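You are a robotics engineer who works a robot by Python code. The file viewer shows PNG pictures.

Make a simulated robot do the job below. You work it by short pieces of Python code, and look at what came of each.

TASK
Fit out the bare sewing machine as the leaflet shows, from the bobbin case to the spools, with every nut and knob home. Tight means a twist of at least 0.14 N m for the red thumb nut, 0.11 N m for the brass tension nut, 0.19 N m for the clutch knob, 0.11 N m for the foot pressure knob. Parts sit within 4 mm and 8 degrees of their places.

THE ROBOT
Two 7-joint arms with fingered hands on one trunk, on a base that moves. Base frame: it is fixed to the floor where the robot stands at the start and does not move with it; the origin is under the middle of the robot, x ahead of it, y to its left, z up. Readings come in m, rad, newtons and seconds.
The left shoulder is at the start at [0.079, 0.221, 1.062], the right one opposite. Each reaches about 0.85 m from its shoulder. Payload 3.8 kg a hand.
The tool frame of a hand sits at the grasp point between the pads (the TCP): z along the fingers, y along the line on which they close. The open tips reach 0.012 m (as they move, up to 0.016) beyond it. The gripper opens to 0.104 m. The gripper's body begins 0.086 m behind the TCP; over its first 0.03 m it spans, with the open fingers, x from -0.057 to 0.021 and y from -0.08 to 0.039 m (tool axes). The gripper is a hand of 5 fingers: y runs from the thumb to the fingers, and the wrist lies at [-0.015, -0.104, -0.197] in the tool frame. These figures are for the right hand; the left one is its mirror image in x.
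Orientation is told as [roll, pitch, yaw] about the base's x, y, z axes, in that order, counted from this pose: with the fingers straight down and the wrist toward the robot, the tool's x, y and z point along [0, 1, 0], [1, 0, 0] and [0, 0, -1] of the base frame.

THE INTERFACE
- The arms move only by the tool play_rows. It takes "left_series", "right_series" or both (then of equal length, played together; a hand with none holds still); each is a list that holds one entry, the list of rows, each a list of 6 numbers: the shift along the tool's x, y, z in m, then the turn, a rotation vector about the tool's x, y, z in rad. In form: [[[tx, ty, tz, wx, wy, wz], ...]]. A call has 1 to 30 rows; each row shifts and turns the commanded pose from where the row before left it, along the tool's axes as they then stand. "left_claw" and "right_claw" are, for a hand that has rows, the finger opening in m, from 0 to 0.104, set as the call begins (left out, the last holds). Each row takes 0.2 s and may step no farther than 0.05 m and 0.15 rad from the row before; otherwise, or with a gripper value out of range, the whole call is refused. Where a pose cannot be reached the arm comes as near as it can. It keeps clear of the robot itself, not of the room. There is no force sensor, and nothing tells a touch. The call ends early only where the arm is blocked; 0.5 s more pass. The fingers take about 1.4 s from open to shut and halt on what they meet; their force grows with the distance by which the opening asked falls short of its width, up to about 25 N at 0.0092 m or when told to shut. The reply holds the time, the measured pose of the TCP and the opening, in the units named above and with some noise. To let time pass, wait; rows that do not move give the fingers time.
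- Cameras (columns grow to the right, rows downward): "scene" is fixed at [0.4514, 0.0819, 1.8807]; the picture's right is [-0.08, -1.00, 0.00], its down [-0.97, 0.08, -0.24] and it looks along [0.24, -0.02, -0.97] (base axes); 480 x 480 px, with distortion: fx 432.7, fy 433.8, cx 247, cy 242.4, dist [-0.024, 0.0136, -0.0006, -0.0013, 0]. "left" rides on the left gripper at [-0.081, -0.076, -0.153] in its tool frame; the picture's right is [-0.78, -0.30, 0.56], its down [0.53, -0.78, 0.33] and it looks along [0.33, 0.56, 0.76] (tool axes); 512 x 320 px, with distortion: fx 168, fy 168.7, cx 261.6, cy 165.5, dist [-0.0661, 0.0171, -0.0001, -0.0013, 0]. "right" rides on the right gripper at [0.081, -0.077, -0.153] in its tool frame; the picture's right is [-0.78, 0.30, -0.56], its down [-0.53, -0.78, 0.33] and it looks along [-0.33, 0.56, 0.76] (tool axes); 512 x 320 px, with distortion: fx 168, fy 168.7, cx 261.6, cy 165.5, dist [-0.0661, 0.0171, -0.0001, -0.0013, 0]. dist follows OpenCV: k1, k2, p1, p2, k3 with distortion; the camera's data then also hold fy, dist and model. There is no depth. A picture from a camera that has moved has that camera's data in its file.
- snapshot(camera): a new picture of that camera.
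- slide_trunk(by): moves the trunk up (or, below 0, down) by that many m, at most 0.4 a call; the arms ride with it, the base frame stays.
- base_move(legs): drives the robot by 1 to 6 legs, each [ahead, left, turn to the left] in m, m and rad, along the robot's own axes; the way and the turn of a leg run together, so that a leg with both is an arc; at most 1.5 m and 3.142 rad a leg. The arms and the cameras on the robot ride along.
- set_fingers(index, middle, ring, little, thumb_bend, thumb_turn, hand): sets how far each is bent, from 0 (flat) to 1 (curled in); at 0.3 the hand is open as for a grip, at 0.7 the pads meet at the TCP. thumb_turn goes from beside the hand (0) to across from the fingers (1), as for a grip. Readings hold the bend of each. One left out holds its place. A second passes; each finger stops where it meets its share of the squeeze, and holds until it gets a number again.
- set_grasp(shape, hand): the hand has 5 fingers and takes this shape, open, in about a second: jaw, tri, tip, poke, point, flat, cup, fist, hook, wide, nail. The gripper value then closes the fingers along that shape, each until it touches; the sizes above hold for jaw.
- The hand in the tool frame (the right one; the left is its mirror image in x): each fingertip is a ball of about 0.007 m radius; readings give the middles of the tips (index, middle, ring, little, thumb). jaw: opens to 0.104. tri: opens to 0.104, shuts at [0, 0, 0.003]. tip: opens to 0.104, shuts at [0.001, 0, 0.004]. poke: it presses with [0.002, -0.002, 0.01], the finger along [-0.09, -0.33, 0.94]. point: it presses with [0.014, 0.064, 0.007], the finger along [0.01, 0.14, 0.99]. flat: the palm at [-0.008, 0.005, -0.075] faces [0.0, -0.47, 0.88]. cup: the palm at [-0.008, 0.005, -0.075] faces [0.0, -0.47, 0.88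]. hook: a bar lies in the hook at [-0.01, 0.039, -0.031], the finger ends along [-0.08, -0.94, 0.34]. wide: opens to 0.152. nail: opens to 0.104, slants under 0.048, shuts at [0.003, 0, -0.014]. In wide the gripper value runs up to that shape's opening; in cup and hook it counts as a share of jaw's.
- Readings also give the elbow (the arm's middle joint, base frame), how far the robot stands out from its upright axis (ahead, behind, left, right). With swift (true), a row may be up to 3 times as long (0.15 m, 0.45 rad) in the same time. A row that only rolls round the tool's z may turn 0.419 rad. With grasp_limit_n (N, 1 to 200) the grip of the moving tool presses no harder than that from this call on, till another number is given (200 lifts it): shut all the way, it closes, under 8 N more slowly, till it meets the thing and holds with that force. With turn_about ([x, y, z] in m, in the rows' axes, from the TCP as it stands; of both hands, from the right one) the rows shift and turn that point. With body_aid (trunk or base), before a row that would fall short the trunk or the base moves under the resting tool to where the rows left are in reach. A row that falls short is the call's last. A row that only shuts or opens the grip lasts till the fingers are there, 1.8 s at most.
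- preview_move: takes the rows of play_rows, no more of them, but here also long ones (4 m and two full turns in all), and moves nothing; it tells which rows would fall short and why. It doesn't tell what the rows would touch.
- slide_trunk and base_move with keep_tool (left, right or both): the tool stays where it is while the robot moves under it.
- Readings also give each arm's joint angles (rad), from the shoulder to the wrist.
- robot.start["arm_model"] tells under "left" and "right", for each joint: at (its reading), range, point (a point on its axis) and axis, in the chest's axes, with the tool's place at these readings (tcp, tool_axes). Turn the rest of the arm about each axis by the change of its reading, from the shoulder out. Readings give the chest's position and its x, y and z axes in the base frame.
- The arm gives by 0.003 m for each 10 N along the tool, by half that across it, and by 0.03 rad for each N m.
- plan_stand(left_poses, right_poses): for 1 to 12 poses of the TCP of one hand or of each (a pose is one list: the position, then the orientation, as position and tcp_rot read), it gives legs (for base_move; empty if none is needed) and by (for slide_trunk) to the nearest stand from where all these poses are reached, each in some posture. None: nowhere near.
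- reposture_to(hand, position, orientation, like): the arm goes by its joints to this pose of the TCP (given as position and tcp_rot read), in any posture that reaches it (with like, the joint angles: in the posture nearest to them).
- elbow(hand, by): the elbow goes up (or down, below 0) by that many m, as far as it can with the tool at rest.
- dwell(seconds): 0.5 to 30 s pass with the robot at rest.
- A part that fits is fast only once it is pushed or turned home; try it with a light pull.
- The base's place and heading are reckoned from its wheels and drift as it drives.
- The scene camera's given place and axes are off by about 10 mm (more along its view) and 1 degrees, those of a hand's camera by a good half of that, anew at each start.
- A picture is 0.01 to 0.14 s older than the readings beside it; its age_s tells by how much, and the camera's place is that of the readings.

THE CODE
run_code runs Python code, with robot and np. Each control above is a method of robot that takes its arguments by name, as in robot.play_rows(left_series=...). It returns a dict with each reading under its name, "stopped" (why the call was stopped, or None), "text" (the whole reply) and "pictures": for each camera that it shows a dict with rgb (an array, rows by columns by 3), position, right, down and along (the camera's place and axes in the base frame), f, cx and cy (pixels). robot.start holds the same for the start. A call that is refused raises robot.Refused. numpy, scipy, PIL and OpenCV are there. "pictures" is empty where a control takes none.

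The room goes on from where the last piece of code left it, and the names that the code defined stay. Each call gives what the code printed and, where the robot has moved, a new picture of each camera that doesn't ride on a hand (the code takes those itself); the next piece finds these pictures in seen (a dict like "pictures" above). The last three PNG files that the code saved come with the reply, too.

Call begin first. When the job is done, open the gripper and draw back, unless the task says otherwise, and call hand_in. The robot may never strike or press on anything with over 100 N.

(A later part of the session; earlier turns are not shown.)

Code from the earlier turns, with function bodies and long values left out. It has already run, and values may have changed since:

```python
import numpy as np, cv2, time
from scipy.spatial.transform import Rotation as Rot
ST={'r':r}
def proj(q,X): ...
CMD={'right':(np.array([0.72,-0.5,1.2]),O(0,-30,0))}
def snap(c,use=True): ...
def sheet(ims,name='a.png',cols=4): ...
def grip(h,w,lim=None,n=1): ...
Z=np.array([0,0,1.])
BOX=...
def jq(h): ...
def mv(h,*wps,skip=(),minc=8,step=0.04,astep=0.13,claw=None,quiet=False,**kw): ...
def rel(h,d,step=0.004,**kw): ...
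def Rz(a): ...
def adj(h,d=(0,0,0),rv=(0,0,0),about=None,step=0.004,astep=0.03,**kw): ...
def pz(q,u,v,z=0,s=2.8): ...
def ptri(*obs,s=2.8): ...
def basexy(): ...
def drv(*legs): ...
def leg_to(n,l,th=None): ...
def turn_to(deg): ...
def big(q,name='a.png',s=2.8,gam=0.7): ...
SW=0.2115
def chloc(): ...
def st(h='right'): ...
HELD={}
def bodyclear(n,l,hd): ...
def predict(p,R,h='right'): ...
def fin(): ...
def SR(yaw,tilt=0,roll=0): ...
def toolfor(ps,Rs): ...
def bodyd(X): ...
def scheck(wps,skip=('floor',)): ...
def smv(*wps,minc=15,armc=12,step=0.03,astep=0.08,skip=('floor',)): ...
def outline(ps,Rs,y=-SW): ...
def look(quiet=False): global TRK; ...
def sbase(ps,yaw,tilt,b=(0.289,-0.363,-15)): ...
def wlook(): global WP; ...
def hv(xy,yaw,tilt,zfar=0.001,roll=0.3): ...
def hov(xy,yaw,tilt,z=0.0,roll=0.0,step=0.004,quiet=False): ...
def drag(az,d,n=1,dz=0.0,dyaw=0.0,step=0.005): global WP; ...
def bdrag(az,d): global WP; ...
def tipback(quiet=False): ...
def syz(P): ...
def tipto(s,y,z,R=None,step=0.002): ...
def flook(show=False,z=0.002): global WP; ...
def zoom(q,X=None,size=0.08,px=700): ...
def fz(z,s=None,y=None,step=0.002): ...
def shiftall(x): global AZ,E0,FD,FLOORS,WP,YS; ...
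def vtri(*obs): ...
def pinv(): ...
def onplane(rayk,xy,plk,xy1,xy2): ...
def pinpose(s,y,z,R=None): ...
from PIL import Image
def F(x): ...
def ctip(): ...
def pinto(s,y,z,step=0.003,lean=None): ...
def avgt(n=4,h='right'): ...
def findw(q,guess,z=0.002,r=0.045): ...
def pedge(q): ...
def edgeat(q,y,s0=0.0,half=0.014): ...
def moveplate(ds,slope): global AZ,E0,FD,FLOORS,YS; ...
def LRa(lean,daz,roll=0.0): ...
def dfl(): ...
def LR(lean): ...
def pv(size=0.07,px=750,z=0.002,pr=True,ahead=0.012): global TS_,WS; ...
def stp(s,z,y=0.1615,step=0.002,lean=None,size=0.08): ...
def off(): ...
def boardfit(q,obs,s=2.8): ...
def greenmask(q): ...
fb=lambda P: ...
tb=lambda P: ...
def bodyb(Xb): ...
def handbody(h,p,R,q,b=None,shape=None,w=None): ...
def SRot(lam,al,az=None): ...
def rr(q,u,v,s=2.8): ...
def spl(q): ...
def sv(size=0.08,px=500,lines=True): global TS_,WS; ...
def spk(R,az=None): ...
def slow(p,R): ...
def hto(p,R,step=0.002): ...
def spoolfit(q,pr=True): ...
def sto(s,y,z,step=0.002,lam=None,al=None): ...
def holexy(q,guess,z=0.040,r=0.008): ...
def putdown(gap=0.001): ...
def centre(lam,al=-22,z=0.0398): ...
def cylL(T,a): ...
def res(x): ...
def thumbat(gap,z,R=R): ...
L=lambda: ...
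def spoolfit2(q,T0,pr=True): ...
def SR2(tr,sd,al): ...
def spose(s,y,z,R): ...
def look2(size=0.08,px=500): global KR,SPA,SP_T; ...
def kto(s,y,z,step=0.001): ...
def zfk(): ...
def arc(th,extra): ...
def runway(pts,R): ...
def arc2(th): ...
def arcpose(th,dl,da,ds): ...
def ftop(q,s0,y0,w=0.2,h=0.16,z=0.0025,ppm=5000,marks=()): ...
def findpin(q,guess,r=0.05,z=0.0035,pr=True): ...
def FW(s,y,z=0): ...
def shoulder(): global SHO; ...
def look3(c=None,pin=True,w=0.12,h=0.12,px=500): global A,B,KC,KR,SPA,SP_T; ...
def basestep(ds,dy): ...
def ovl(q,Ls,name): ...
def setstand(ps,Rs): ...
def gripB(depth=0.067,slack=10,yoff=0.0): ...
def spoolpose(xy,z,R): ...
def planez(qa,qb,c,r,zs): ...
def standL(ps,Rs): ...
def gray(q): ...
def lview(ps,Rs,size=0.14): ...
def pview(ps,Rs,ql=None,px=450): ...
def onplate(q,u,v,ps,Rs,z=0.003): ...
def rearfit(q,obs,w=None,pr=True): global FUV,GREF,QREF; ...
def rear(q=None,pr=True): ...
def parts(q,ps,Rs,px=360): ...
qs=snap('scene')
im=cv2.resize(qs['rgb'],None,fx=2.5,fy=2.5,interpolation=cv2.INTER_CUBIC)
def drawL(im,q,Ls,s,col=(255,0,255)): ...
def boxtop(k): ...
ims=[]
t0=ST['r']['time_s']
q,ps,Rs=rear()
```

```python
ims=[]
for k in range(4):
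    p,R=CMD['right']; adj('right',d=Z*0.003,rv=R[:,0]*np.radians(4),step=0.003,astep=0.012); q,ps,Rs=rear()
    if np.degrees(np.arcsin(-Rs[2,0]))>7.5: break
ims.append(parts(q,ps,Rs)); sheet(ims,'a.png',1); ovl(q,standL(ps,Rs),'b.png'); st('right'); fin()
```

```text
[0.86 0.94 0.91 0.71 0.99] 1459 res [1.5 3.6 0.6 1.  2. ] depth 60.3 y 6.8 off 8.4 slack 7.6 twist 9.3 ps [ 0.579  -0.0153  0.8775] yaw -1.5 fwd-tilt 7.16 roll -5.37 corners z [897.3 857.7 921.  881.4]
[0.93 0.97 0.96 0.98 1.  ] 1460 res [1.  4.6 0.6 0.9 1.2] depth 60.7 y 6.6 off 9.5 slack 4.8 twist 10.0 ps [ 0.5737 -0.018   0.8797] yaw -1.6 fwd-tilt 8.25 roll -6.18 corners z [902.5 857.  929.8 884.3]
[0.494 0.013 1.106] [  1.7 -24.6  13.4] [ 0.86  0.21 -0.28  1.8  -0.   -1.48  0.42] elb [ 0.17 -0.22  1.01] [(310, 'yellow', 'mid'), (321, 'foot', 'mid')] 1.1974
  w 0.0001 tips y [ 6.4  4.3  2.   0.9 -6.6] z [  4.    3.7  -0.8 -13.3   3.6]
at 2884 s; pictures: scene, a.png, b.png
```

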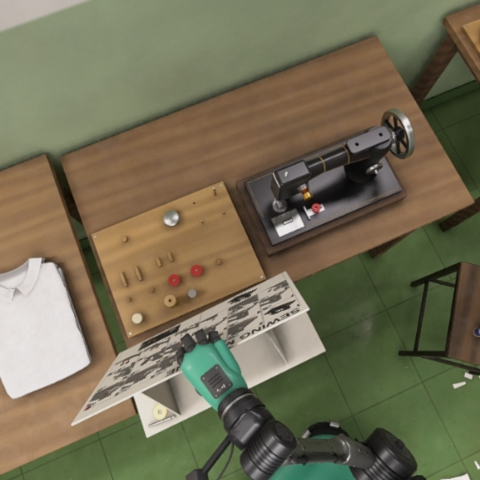

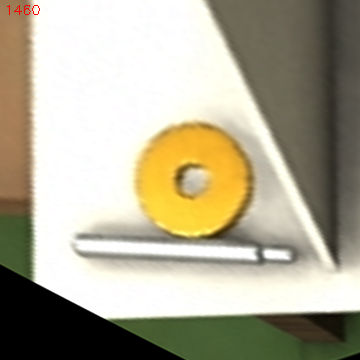

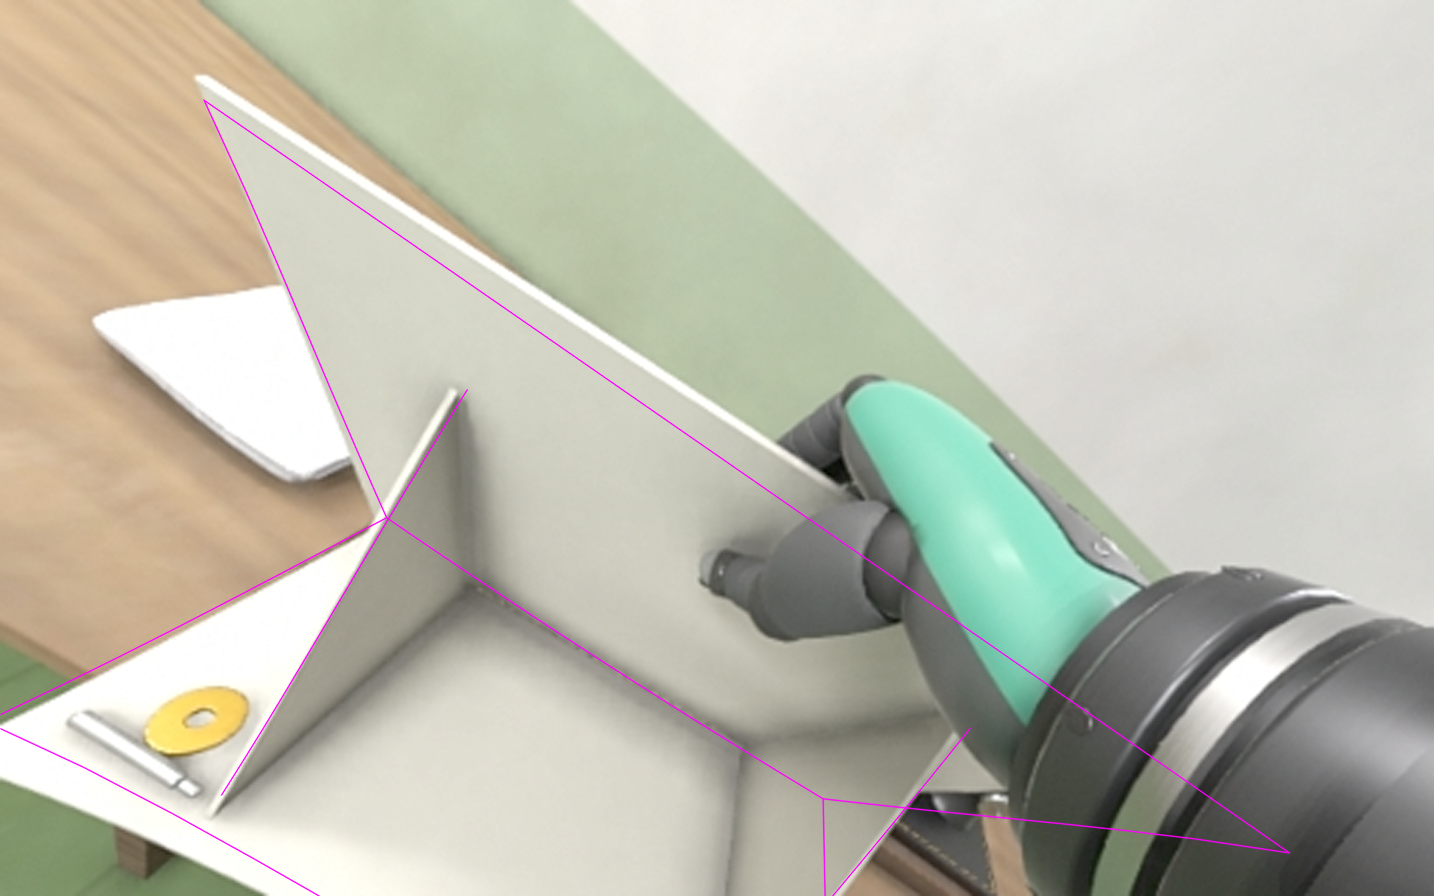

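```python
ims=[]
for k in range(2): q,ps,Rs=rearfit(q,[(201,78),(462,590),(740,746),(212,813),(453,392)])
p,R=CMD['right']; adj('right',d=Z*0.015,rv=R[:,0]*np.radians(3),step=0.003,astep=0.012); q,ps,Rs=rear()
print([bodyclear(n_,-0.06,22.3) for n_ in np.linspace(-0.17,0.25,8)])
drv(leg_to(0.05,-0.06)); q,ps,Rs=rear(); ims.append(parts(q,ps,Rs))
sheet(ims,'a.png',1); ovl(q,standL(ps,Rs),'b.png')
```

```text
1460 res [0.8 8.3 4.2 1.3 2.3] depth 61.9 y 7.1 off 6.9 slack 5.6 twist 8.1 ps [ 0.5723 -0.0157  0.8803] yaw 0.4 fwd-tilt 9.41 roll -6.22 corners z [903.2 857.4 934.3 888.4]
1460 res [0.7 8.3 4.2 1.4 2.4] depth 61.9 y 7.1 off 6.8 slack 5.6 twist 8.0 ps [ 0.5723 -0.0157  0.8803] yaw 0.4 fwd-tilt 9.42 roll -6.24 corners z [903.3 857.3 934.4 888.4]
[0.96 0.93 0.98 0.99 1.  ] 1461 res [0.5 1.4 3.7 0.9 1.6] depth 62.1 y 7.2 off 7.1 slack 4.6 twist 8.0 ps [ 0.5647 -0.0168  0.8935] yaw 0.7 fwd-tilt 11.21 roll -6.59 corners z [917.8 869.2 954.7 906.1]
[(65, 'side:stand'), (65, 'side:stand'), (65, 'head:stand'), (48, 'head:stand'), (48, 'head:stand'), (47, 'head:stand'), (46, 'head:stand'), (53, 'head:stand')]
None [ 0.053 -0.063  0.383]
[0.59 0.89 0.94 0.9  0.97] 1462 res [81.2  2.5  2.1  0.5  0.4] depth 62.4 y 5.1 off 8.0 slack 5.7 twist 11.9 ps [ 0.7802 -0.0152  0.8908] yaw -2.8 fwd-tilt 12.28 roll -4.83 corners z [908.6 872.9 949.  913.3]
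at 2889 s; pictures: scene, a.png, b.png
```

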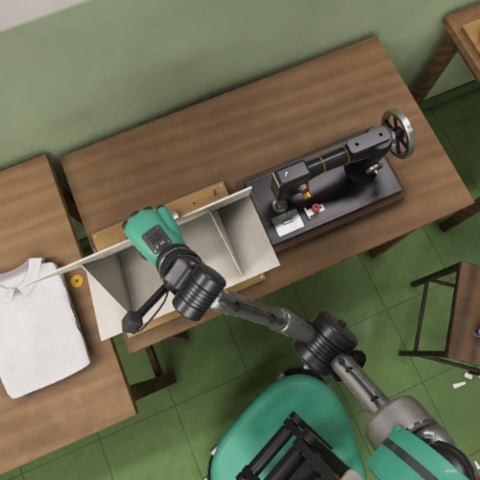

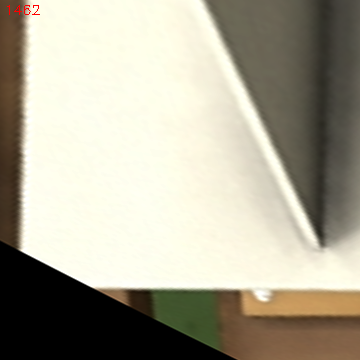

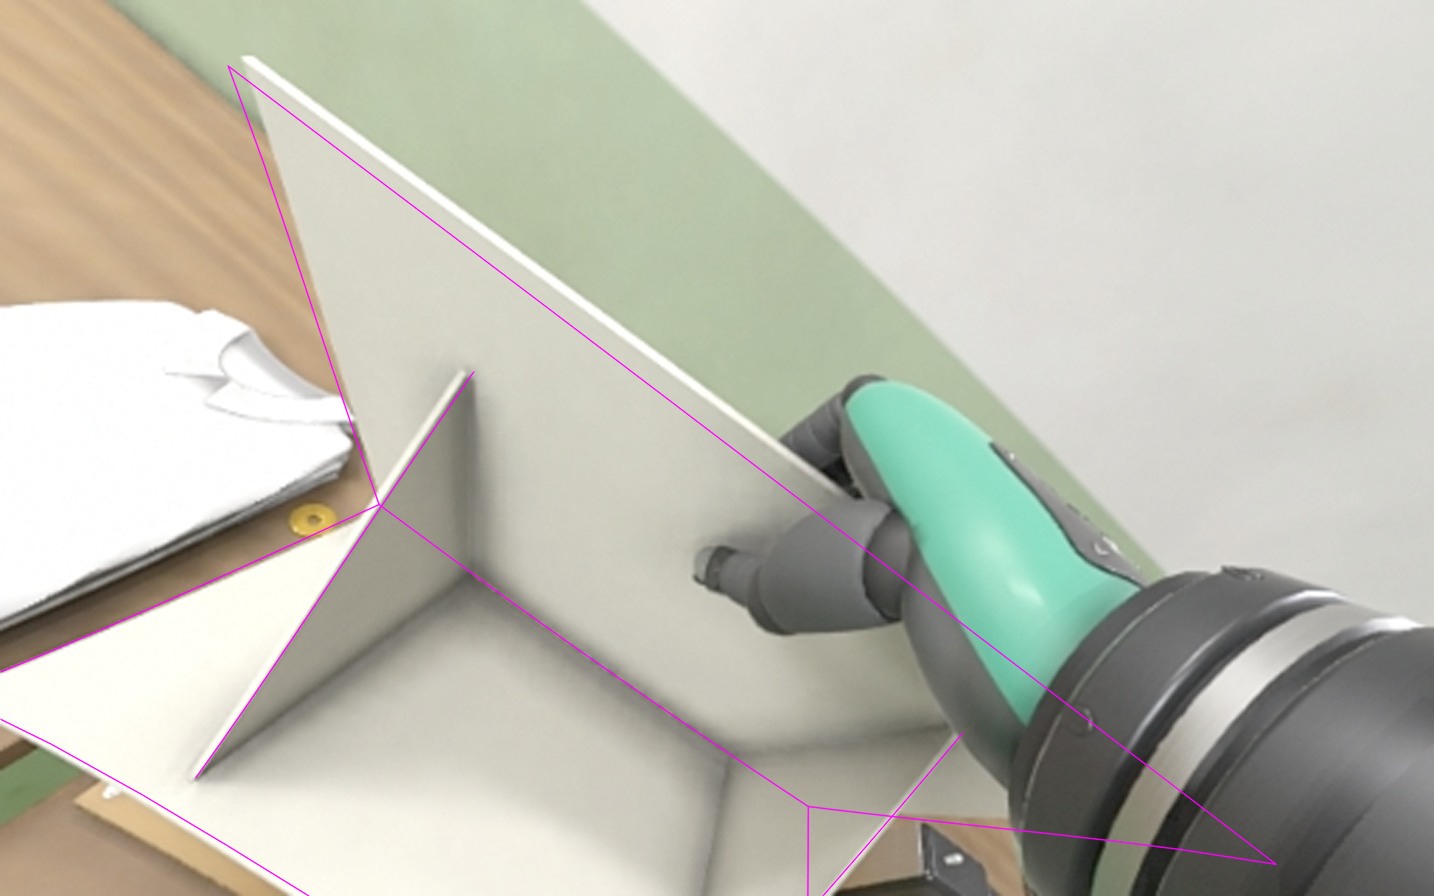

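```python
for k in range(2): q,ps,Rs=rearfit(q,[(249,62),(467,580),(728,760),(195,777),(463,375)])
ql=snap('left',False); big(ql,'a.png'); qs=snap('scene')
im=cv2.resize(qs['rgb'][150:420,0:270],None,fx=4,fy=4,interpolation=cv2.INTER_CUBIC); Image.fromarray((255*(im/255.)**0.75).astype(np.uint8)).save('b.png')
print(pz(q,313,520,0.76), pz(qs,76.5*2.8,281*2.8,0.76), ptri((q,313,520),(qs,77*2.8,281.5*2.8))); st('left')
```

```text
1462 res [0.5 6.2 3.5 1.9 1.7] depth 62.7 y 5.8 off 9.4 slack 5.6 twist 12.6 ps [ 0.7792 -0.0175  0.891 ] yaw -3.6 fwd-tilt 12.08 roll -5.02 corners z [909.5 872.5 949.3 912.3]
1462 res [0.5 6.3 3.5 1.8 1.6] depth 62.7 y 5.8 off 9.4 slack 5.6 twist 12.6 ps [ 0.7792 -0.0175  0.891 ] yaw -3.6 fwd-tilt 12.07 roll -5.01 corners z [909.5 872.5 949.2 912.3]
[0.8043 0.26   0.76  ] [0.7908 0.264  0.76  ] [0.776  0.2426 0.8128]
[0.379 0.564 0.999] [ -0.1 -30.1  21.9] [-0.1   0.97  0.39  1.9   0.95 -0.71  0.09] elb [-0.09  0.38  1.04] [(158, 'side', 'thumb'), (382, 'sideleg', 'thumb')] 1.198
at 2889 s; pictures: a.png, b.png
```

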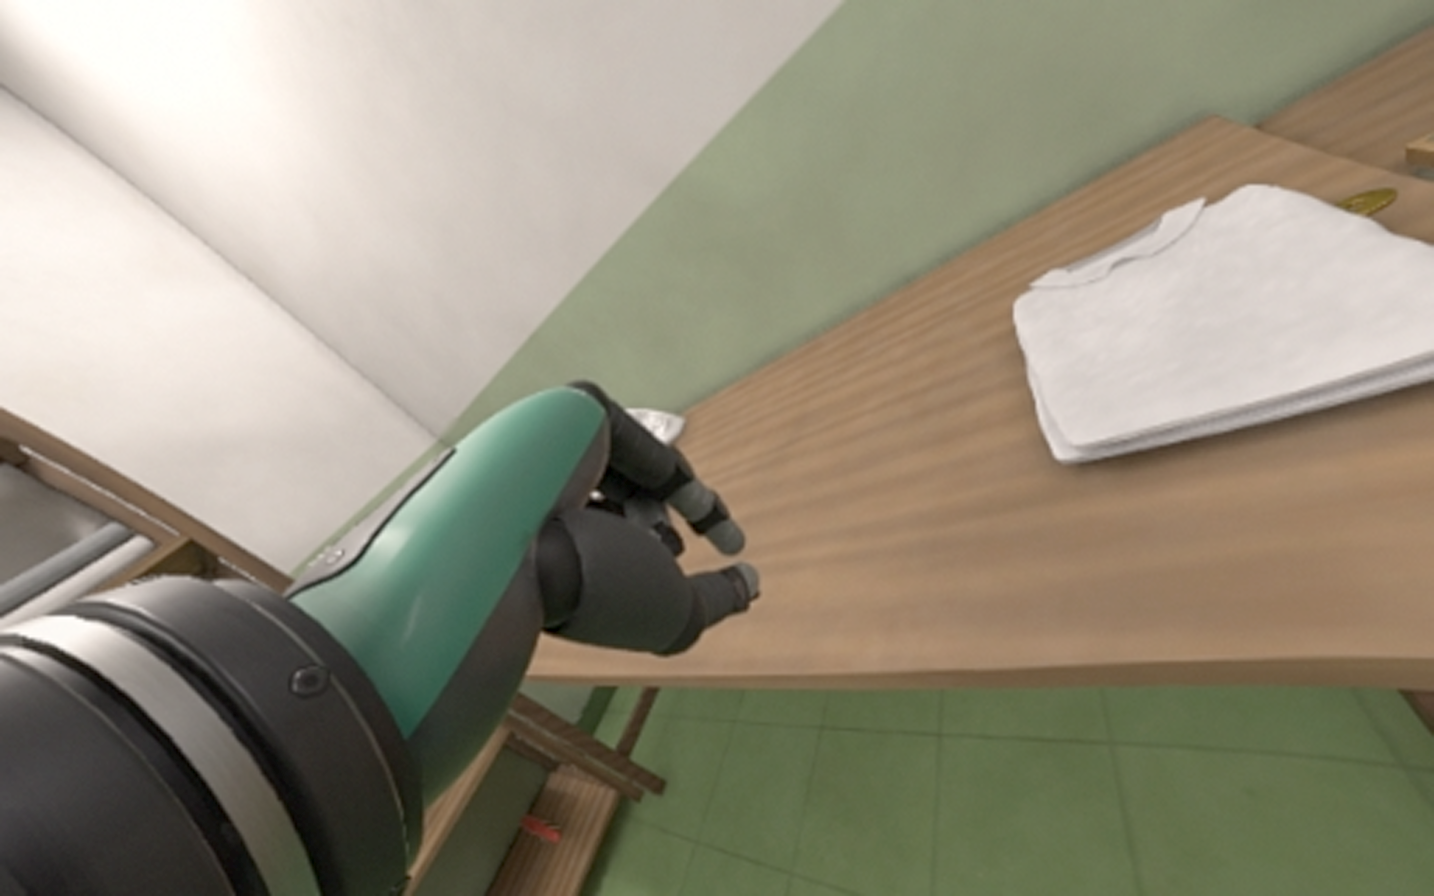

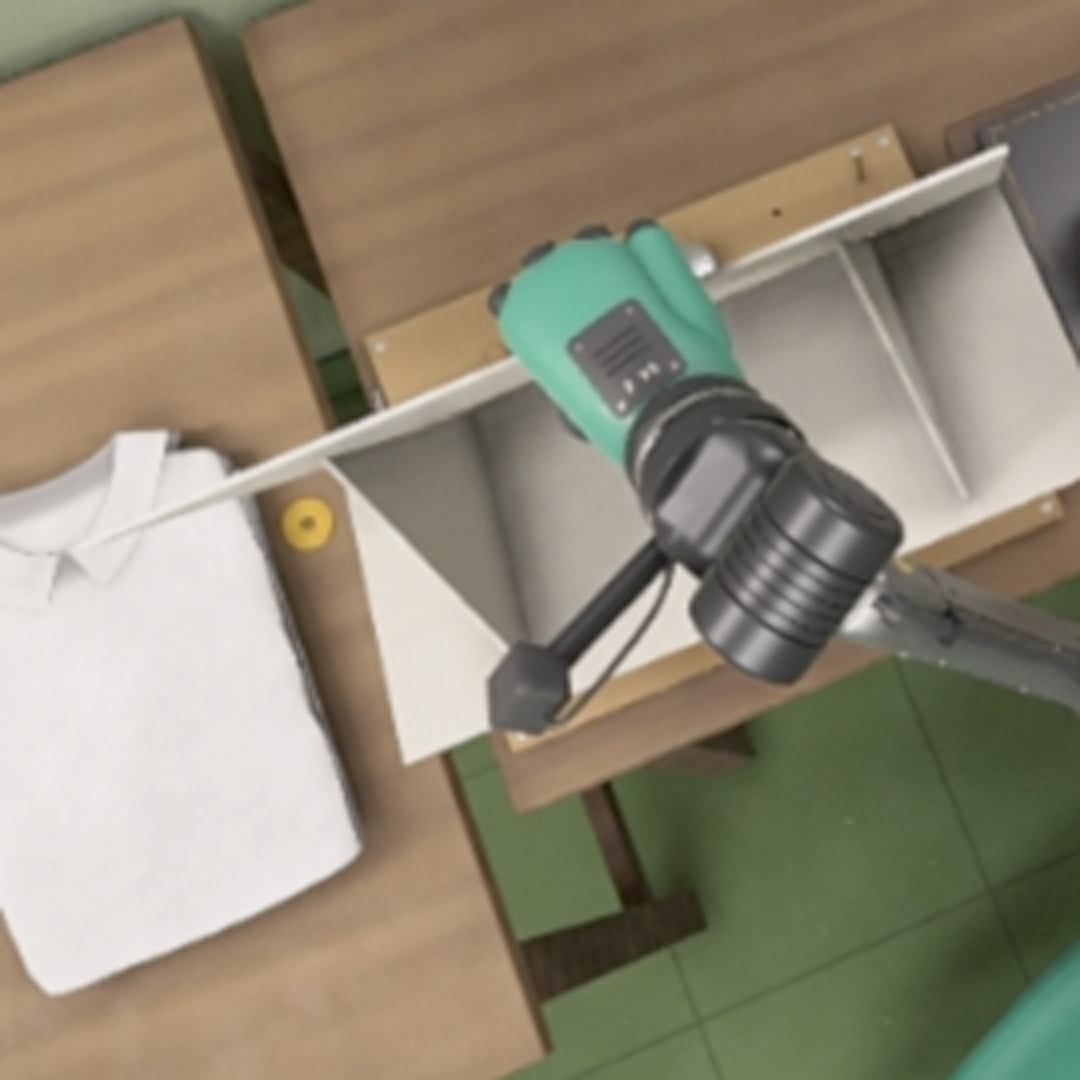

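```python
im=cv2.resize(qs['rgb'][228:276,72:120],None,fx=12,fy=12,interpolation=cv2.INTER_CUBIC); Image.fromarray((255*(im/255.)**0.75).astype(np.uint8)).save('a.png')
print(pz(qs,(378/4)*2.8,(150+398/4)*2.8,0.765), ptri((q,313,520),(qs,77*2.8,281.5*2.8),(ql,1368,202)))
```

```text
[0.8493 0.1915 0.765 ] [0.7764 0.2427 0.8086]
at 2889 s; pictures: a.png
```

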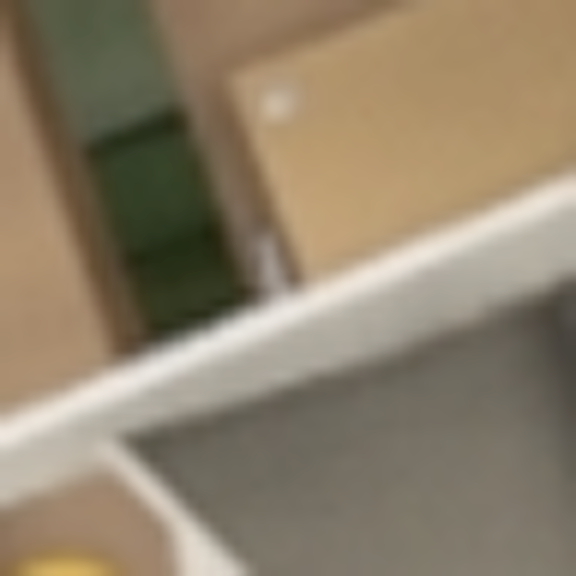

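```python
f=lambda u,v,z:pz(qs,((u+0.5)/4)*2.8-0.5,((v+0.5)/4+150)*2.8-0.5,z).round(3)
print('side',f(183,20,0.806),f(548,1052,0.806),'main',f(243,30,0.76),f(521,812,0.76),'board',f(365,338,0.774),f(512,750,0.774),'shirt',f(228,460,0.83),f(362,850,0.82),f(55,992,0.82),'washer',f(307,524,0.808))
print([bodyclear(n_,-0.063,22) for n_ in np.linspace(0.053,0.25,5)])
```

```text
side [1.136 0.215 0.806] [0.424 0.223 0.806] main [1.14  0.191 0.76 ] [0.562 0.2   0.76 ] board [0.888 0.184 0.774] [0.599 0.188 0.774] shirt [0.828 0.274 0.83 ] [0.575 0.279 0.82 ] [0.572 0.47  0.82 ] washer [0.776 0.249 0.808]
[(49, 'head:stand'), (52, 'head:stand'), (55, 'head:stand'), (58, 'head:stand'), (61, 'head:stand')]
at 2889 s; pictures: none, as the robot has not moved
```

```python
BOX['side']=(np.array([0.42,0.217,0.76]),np.array([1.145,1.97,0.807])); BOX['shirt']=(np.array([0.565,0.27,0.8]),np.array([0.86,0.49,0.845])); BOX['table']=(BOX['table'][0],np.array([1.15,0.196,0.76]))
drv(leg_to(0.245,-0.075)); q,ps,Rs=rear(); ovl(q,standL(ps,Rs),'a.png'); st('right'); st('left')
qs=snap('scene'); im=cv2.resize(qs['rgb'][200:330,50:180],None,fx=7,fy=7,interpolation=cv2.INTER_CUBIC); Image.fromarray((255*(im/255.)**0.75).astype(np.uint8)).save('b.png')
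```

```text
None [ 0.242 -0.073  0.386]
[0.97 0.97 0.95 0.98 0.99] 1465 res [0.4 0.8 2.7 0.7 1.3] depth 63.4 y 6.6 off 10.2 slack 5.6 twist 12.7 ps [ 0.9712 -0.0234  0.8897] yaw -3.1 fwd-tilt 12.28 roll -4.02 corners z [904.5 874.9 945.  915.3]
[0.909 0.001 1.121] [  1.5 -21.7  13.2] [ 0.94  0.22 -0.3   1.75  0.05 -1.55  0.43] elb [ 0.6  -0.23  1.03] [(91, 'head', 'arm'), (111, 'tnut', 'arm')] 1.1986
[0.572 0.555 1.   ] [ -0.1 -30.1  21.9] [-0.1   0.97  0.39  1.9   0.95 -0.71  0.09] elb [0.1  0.37 1.04] [(154, 'shirt', 'thumb'), (179, 'side', 'thumb')] 1.1986
at 2891 s; pictures: scene, a.png, b.png
```

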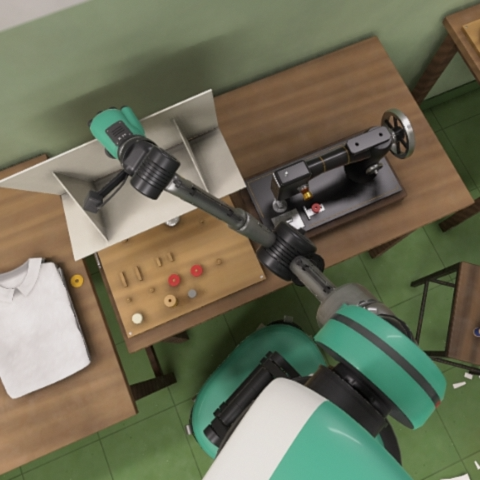

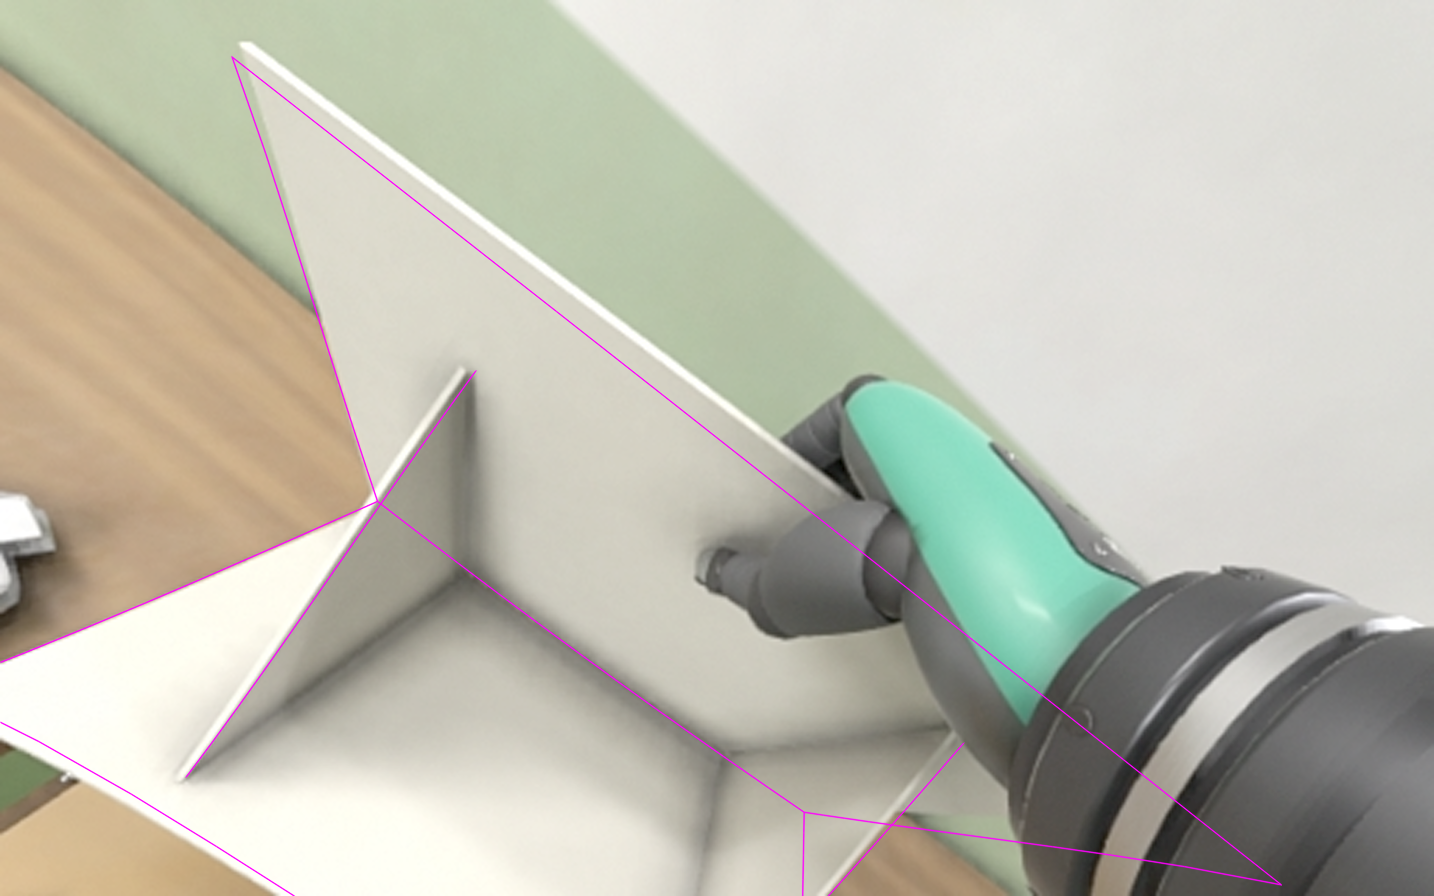

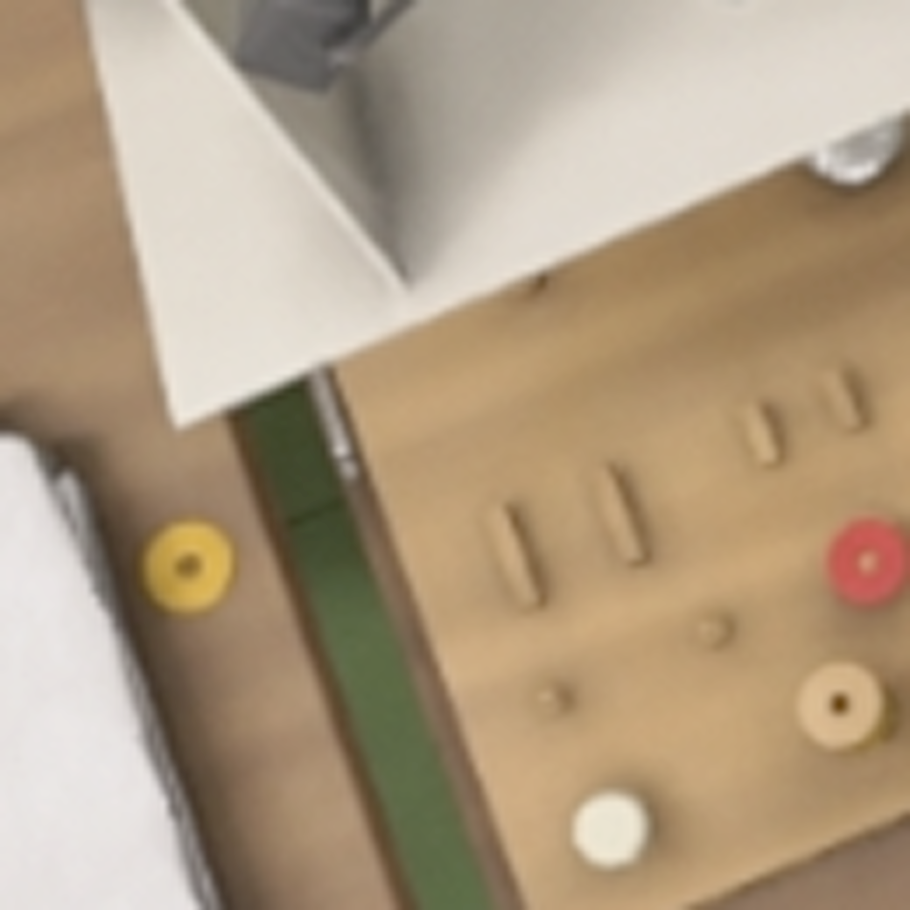

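```python
W=[toolfor([1.10,-0.06,0.87],SR(-1,8,-2)),toolfor([1.10,-0.06,0.79],SR(0,5,0))]
print(scheck(W),[predict(*w) for w in W])
smv(*W,step=0.012,astep=0.02); q,ps,Rs=rear(); ovl(q,standL(ps,Rs)+[boxtop('board')],'a.png')
```

```text
(30.0, 'table') [(np.float64(0.0), array([ 0.99,  0.3 , -0.2 ,  1.4 ,  0.18, -1.16,  0.27]), array([ 0.61, -0.25,  1.04]), [(78, 'head', 'arm'), (93, 'wall', 'ring')]), (np.float64(0.0001), array([ 0.75,  0.34, -0.19,  1.5 ,  0.16, -0.95,  0.33]), array([ 0.57, -0.28,  0.99]), [(67, 'head', 'arm'), (86, 'hstud', 'arm')])]
stand clr (30.0, 'table') [ 1.007 -0.054  1.012] [  3.8 -29.6  14.6] [ 0.75  0.32 -0.17  1.5   0.15 -0.96  0.31] elb [ 0.57 -0.27  0.99] [(70, 'head', 'arm'), (90, 'hstud', 'arm')] 1.1986
[0.97 0.94 0.97 0.99 0.98] 1467 res [0.5 1.9 4.4 1.  1.5] depth 64.3 y 7.3 off 11.1 slack 6.6 twist 11.0 ps [ 1.0943 -0.062   0.7891] yaw 1.3 fwd-tilt 6.21 roll -0.99 corners z [792.7 785.4 813.3 806. ]
code605:4: RuntimeWarning: invalid value encountered in cast
  X=np.concatenate([np.linspace(a,b,12) for a,b in zip(L_[:-1],L_[1:])]); uv=(proj(q,X)+0.5)*2.8-0.5; cv2.polylines(im,[np.round(uv*16).astype(np.int32)],False,(255,0,255),1,cv2.LINE_AA,4)
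at 2897 s; pictures: scene, a.png
```

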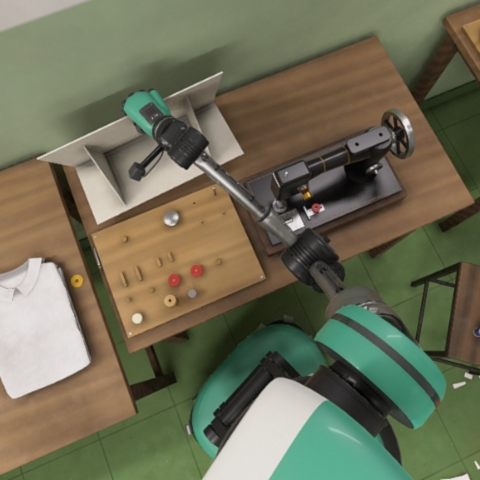

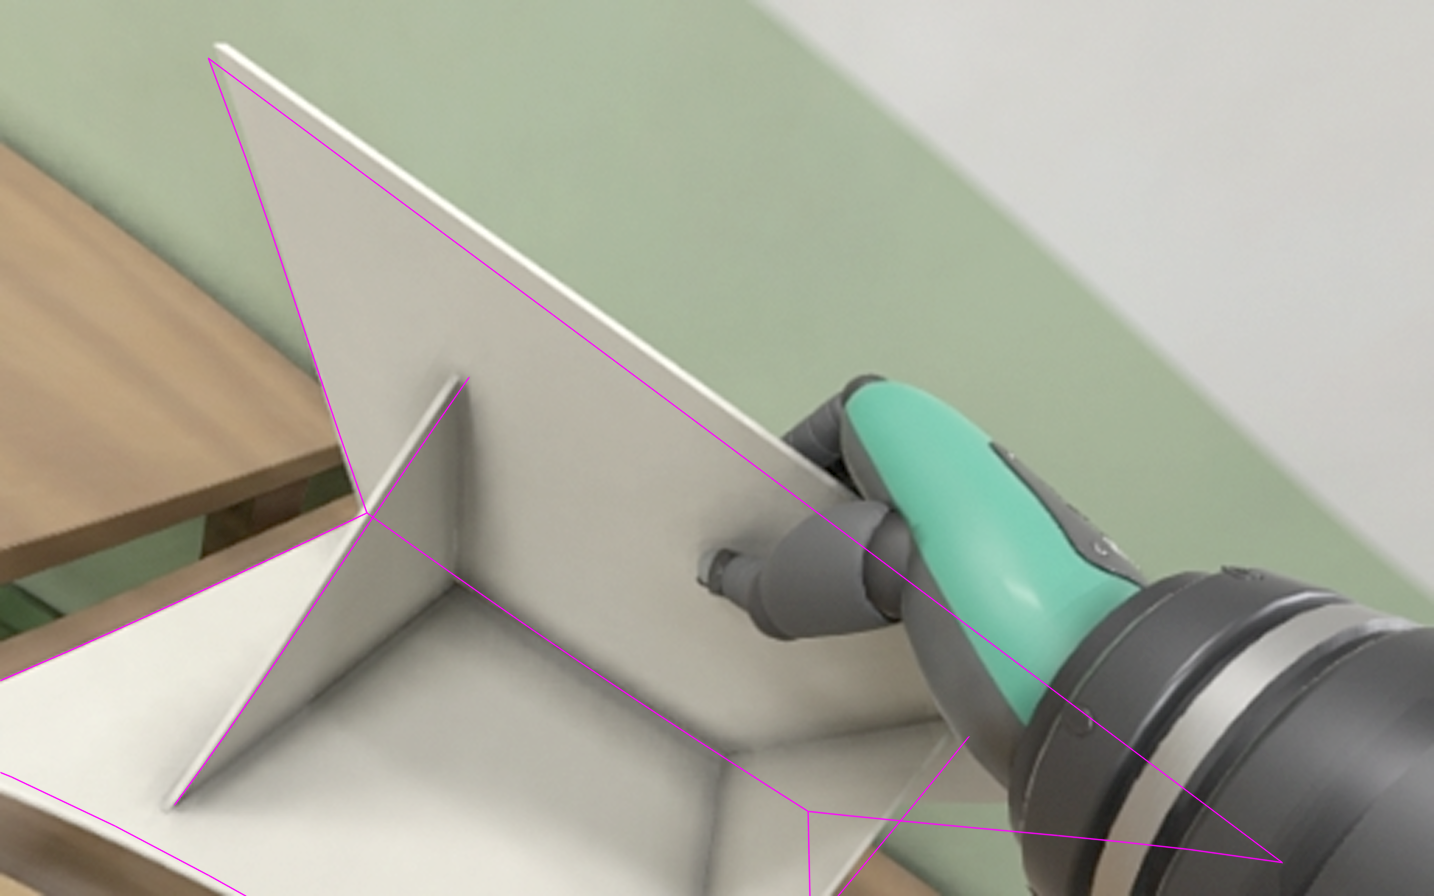

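```python
qs=snap('scene'); im=cv2.resize(qs['rgb'],None,fx=4,fy=4,interpolation=cv2.INTER_CUBIC)
drawL(im,qs,standL(ps,Rs)[:2],4); drawL(im,qs,[boxtop(k) for k in('board','table')],4,(0,255,255)); Image.fromarray(im[240:1200,120:1200]).save('a.png')
```

```text
at 2897 s; pictures: a.png
```

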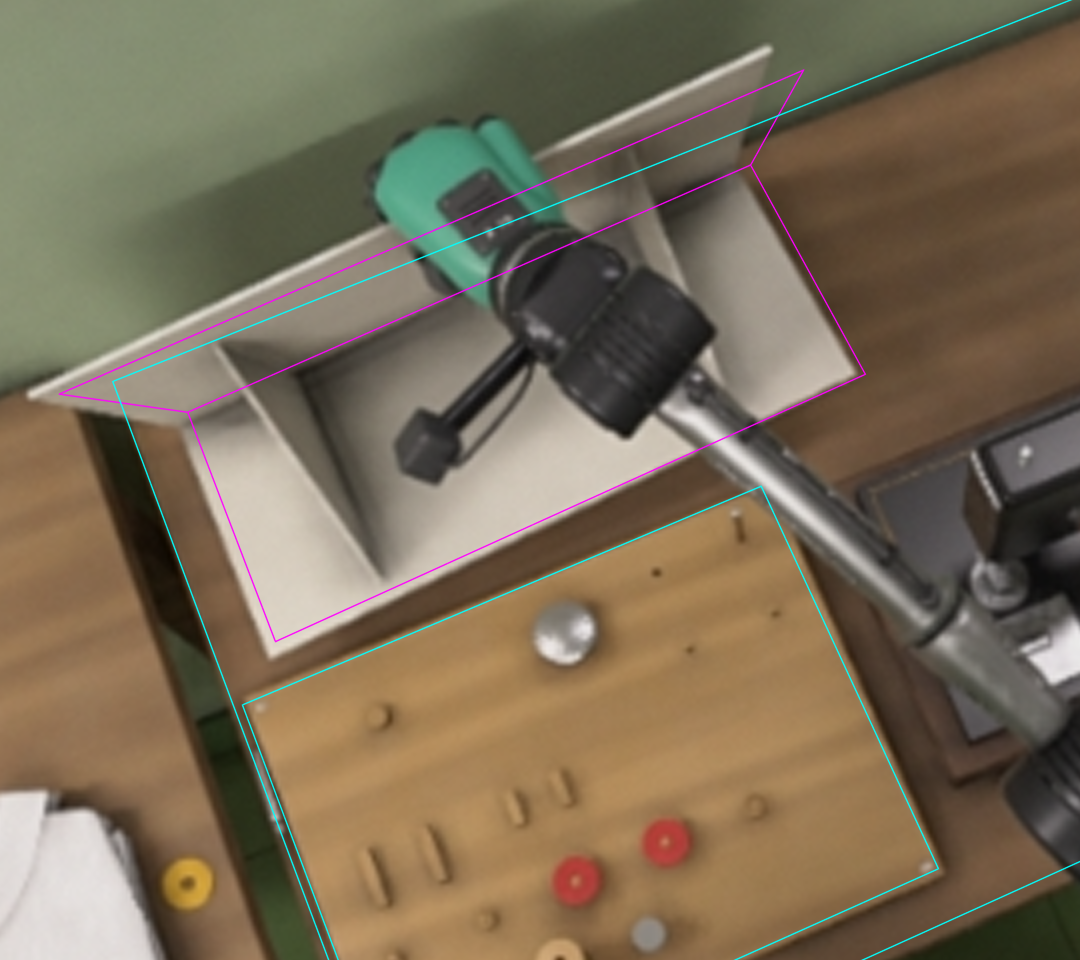

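```python
p,R=CMD['right']; p1=p+[0.014,-0.04,0]; print(predict(p1,R)); smv((p1,R),step=0.008); q,ps,Rs=rear()
for k in range(12):
    lo=min((ps+Rs@v)[2] for v in([0,-SW,0],[0,SW,0])); t=np.arcsin(-Rs[2,0])
    if lo>0.7625: rel('right',-Z*min(0.012,lo-0.7605),step=0.003)
    elif t>np.radians(0.7):
        p=q['vp']; pf=np.r_[ps[:2],0.76]; p1=pf+Rot.from_rotvec(-Rs[:,1]*min(t,np.radians(2.5))).as_matrix()@(p-pf); rel('right',p1-p-Z*0.0008,step=0.003)
    else: break
    q,ps,Rs=rear()
ovl(q,standL(ps,Rs),'a.png'); print(q['vp']-CMD['right'][0]); fin()
```

```text
(np.float64(0.0), array([ 0.73,  0.39, -0.12,  1.48,  0.26, -0.92,  0.24]), array([ 0.57, -0.29,  0.99]), [(52, 'head', 'arm'), (67, 'hstud', 'arm')])
stand clr (25.6, 'table') [ 1.022 -0.093  1.012] [  3.6 -29.5  14.7] [ 0.74  0.39 -0.12  1.48  0.25 -0.93  0.24] elb [ 0.57 -0.29  1.  ] [(54, 'head', 'arm'), (69, 'hstud', 'arm')] 1.1986
[1.   0.98 0.97 0.99 0.99] 1469 res [0.7 1.6 5.3 0.7 1.3] depth 64.3 y 7.8 off 11.8 slack 6.9 twist 11.0 ps [ 1.1063 -0.102   0.7885] yaw 1.3 fwd-tilt 6.65 roll -0.93 corners z [792.  785.1 814.  807.1]
[1.   0.97 0.98 0.99 0.99] 1470 res [0.6 1.3 4.5 0.9 1.1] depth 64.1 y 7.8 off 11.5 slack 6.5 twist 11.5 ps [ 1.1087 -0.1029  0.777 ] yaw 0.7 fwd-tilt 6.14 roll -0.96 corners z [780.5 773.4 800.9 793.8]
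[1.   0.98 0.96 0.99 1.  ] 1471 res [0.6 1.6 4.  0.8 1. ] depth 64.4 y 7.9 off 11.9 slack 5.9 twist 11.4 ps [ 1.1103 -0.1009  0.7664] yaw 1.1 fwd-tilt 5.70 roll -0.53 corners z [768.4 764.5 787.2 783.4]
[0.99 0.98 0.98 0.99 1.  ] 1472 res [0.7 1.8 4.5 0.9 1.3] depth 64.4 y 7.9 off 11.7 slack 5.6 twist 11.7 ps [ 1.1108 -0.0977  0.7629] yaw 1.2 fwd-tilt 5.35 roll 0.20 corners z [762.1 763.6 779.9 781.3]
[0.99 0.95 0.98 0.99 1.  ] 1473 res [0.4 1.7 4.1 1.4 0.7] depth 64.3 y 7.6 off 11.3 slack 4.0 twist 12.3 ps [ 1.1075 -0.0961  0.7607] yaw 0.8 fwd-tilt 3.87 roll 0.78 corners z [757.9 763.6 770.7 776.4]
[0.99 0.96 0.97 0.98 1.  ] 1474 res [0.1 2.3 2.8 1.9 0.3] depth 64.1 y 7.7 off 10.9 slack 1.4 twist 12.3 ps [ 1.1068 -0.0945  0.7589] yaw 1.1 fwd-tilt 1.45 roll 1.24 corners z [754.4 763.5 759.2 768.3]
[0.99 0.98 0.98 0.99 0.99] 1475 res [0.1 2.1 3.3 2.5 0.4] depth 64.7 y 8.2 off 11.6 slack -0.3 twist 12.2 ps [ 1.1083 -0.094   0.7597] yaw 1.2 fwd-tilt -0.43 roll 1.42 corners z [754.4 764.9 753.  763.4]
[0.0004 0.0005 0.0014]
  w 0.0001 tips y [ 6.1  4.5  0.   2.2 -6.7] z [  4.1   4.4  -2.3 -12.6   2.4]
at 2905 s; pictures: scene, a.png
```

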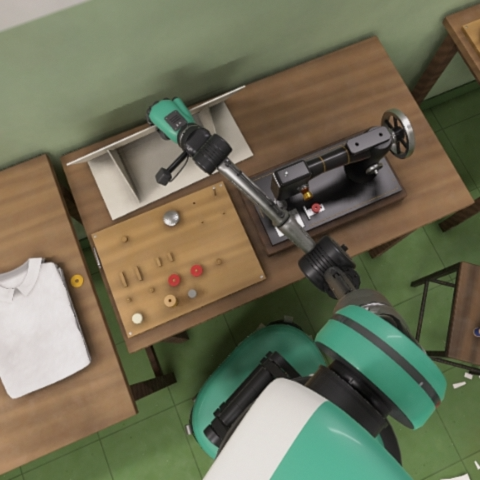

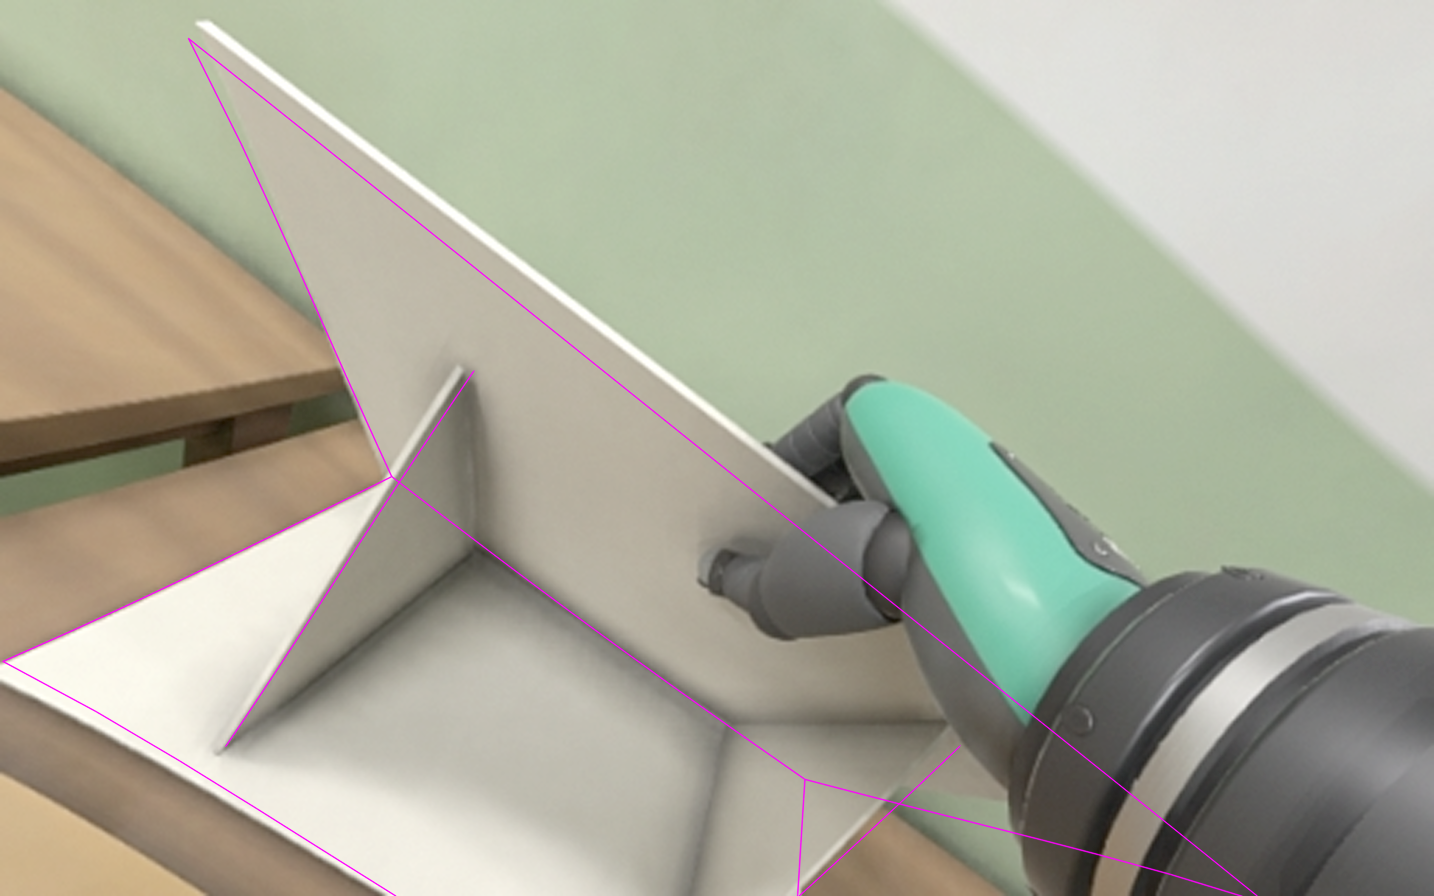

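```python
grip('right',0.008,200); rear(); grip('right',0.04,200); q,ps,Rs=rear()
yaw=np.arctan2(Rs[1,0],Rs[0,0]); TABS=(np.r_[ps[:2],0.76],Rz(yaw)); GRIPT=(CMD['right'][0].copy(),CMD['right'][1].copy(),jq('right').copy(),basexy())
p,R=CMD['right']; up=TABS[1]@np.array([-0.483,0,0.876]); HELD_=dict(HELD); HELD.clear(); setstand(*TABS)
mv('right',(p+up*0.10,R),step=0.012,minc=-12); mv('right',(p+up*0.10+[-0.12,0,0.03],R),step=0.025); st('right')
q=snap('right',False); ovl(q,standL(*TABS)+[boxtop('board')],'a.png')
```

```text
[0.99 0.98 0.98 0.99 0.99] 1476 res [0.2 3.1 2.3 2.1 0.5] depth 63.0 y 7.9 off 12.7 slack -1.7 twist 12.0 ps [ 1.1128 -0.0923  0.7597] yaw 1.6 fwd-tilt -1.81 roll 1.52 corners z [754.1 765.3 748.2 759.3]
[1.   1.   0.98 1.   1.  ] 1477 res [0.1 3.  2.7 1.9 0.3] depth 63.1 y 8.0 off 12.8 slack -1.7 twist 12.0 ps [ 1.1126 -0.0923  0.7596] yaw 1.5 fwd-tilt -1.77 roll 1.53 corners z [754.  765.3 748.1 759.4]
mv right (9.2, 'sheet', 'thumb') (527.5, 'cam', 'cam')
mv right (41.5, 'sheet', 'mid') (475.9, 'cam', 'cam')
[ 0.83  -0.095  1.088] [  3.7 -29.9  14.9] [ 0.44  0.43 -0.06  2.31  0.18 -1.45  0.42] elb [ 0.52 -0.33  0.95] [(127, 'tnut', 'arm'), (130, 'tstud', 'arm')] 1.1987
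at 2911 s; pictures: scene, a.png
```

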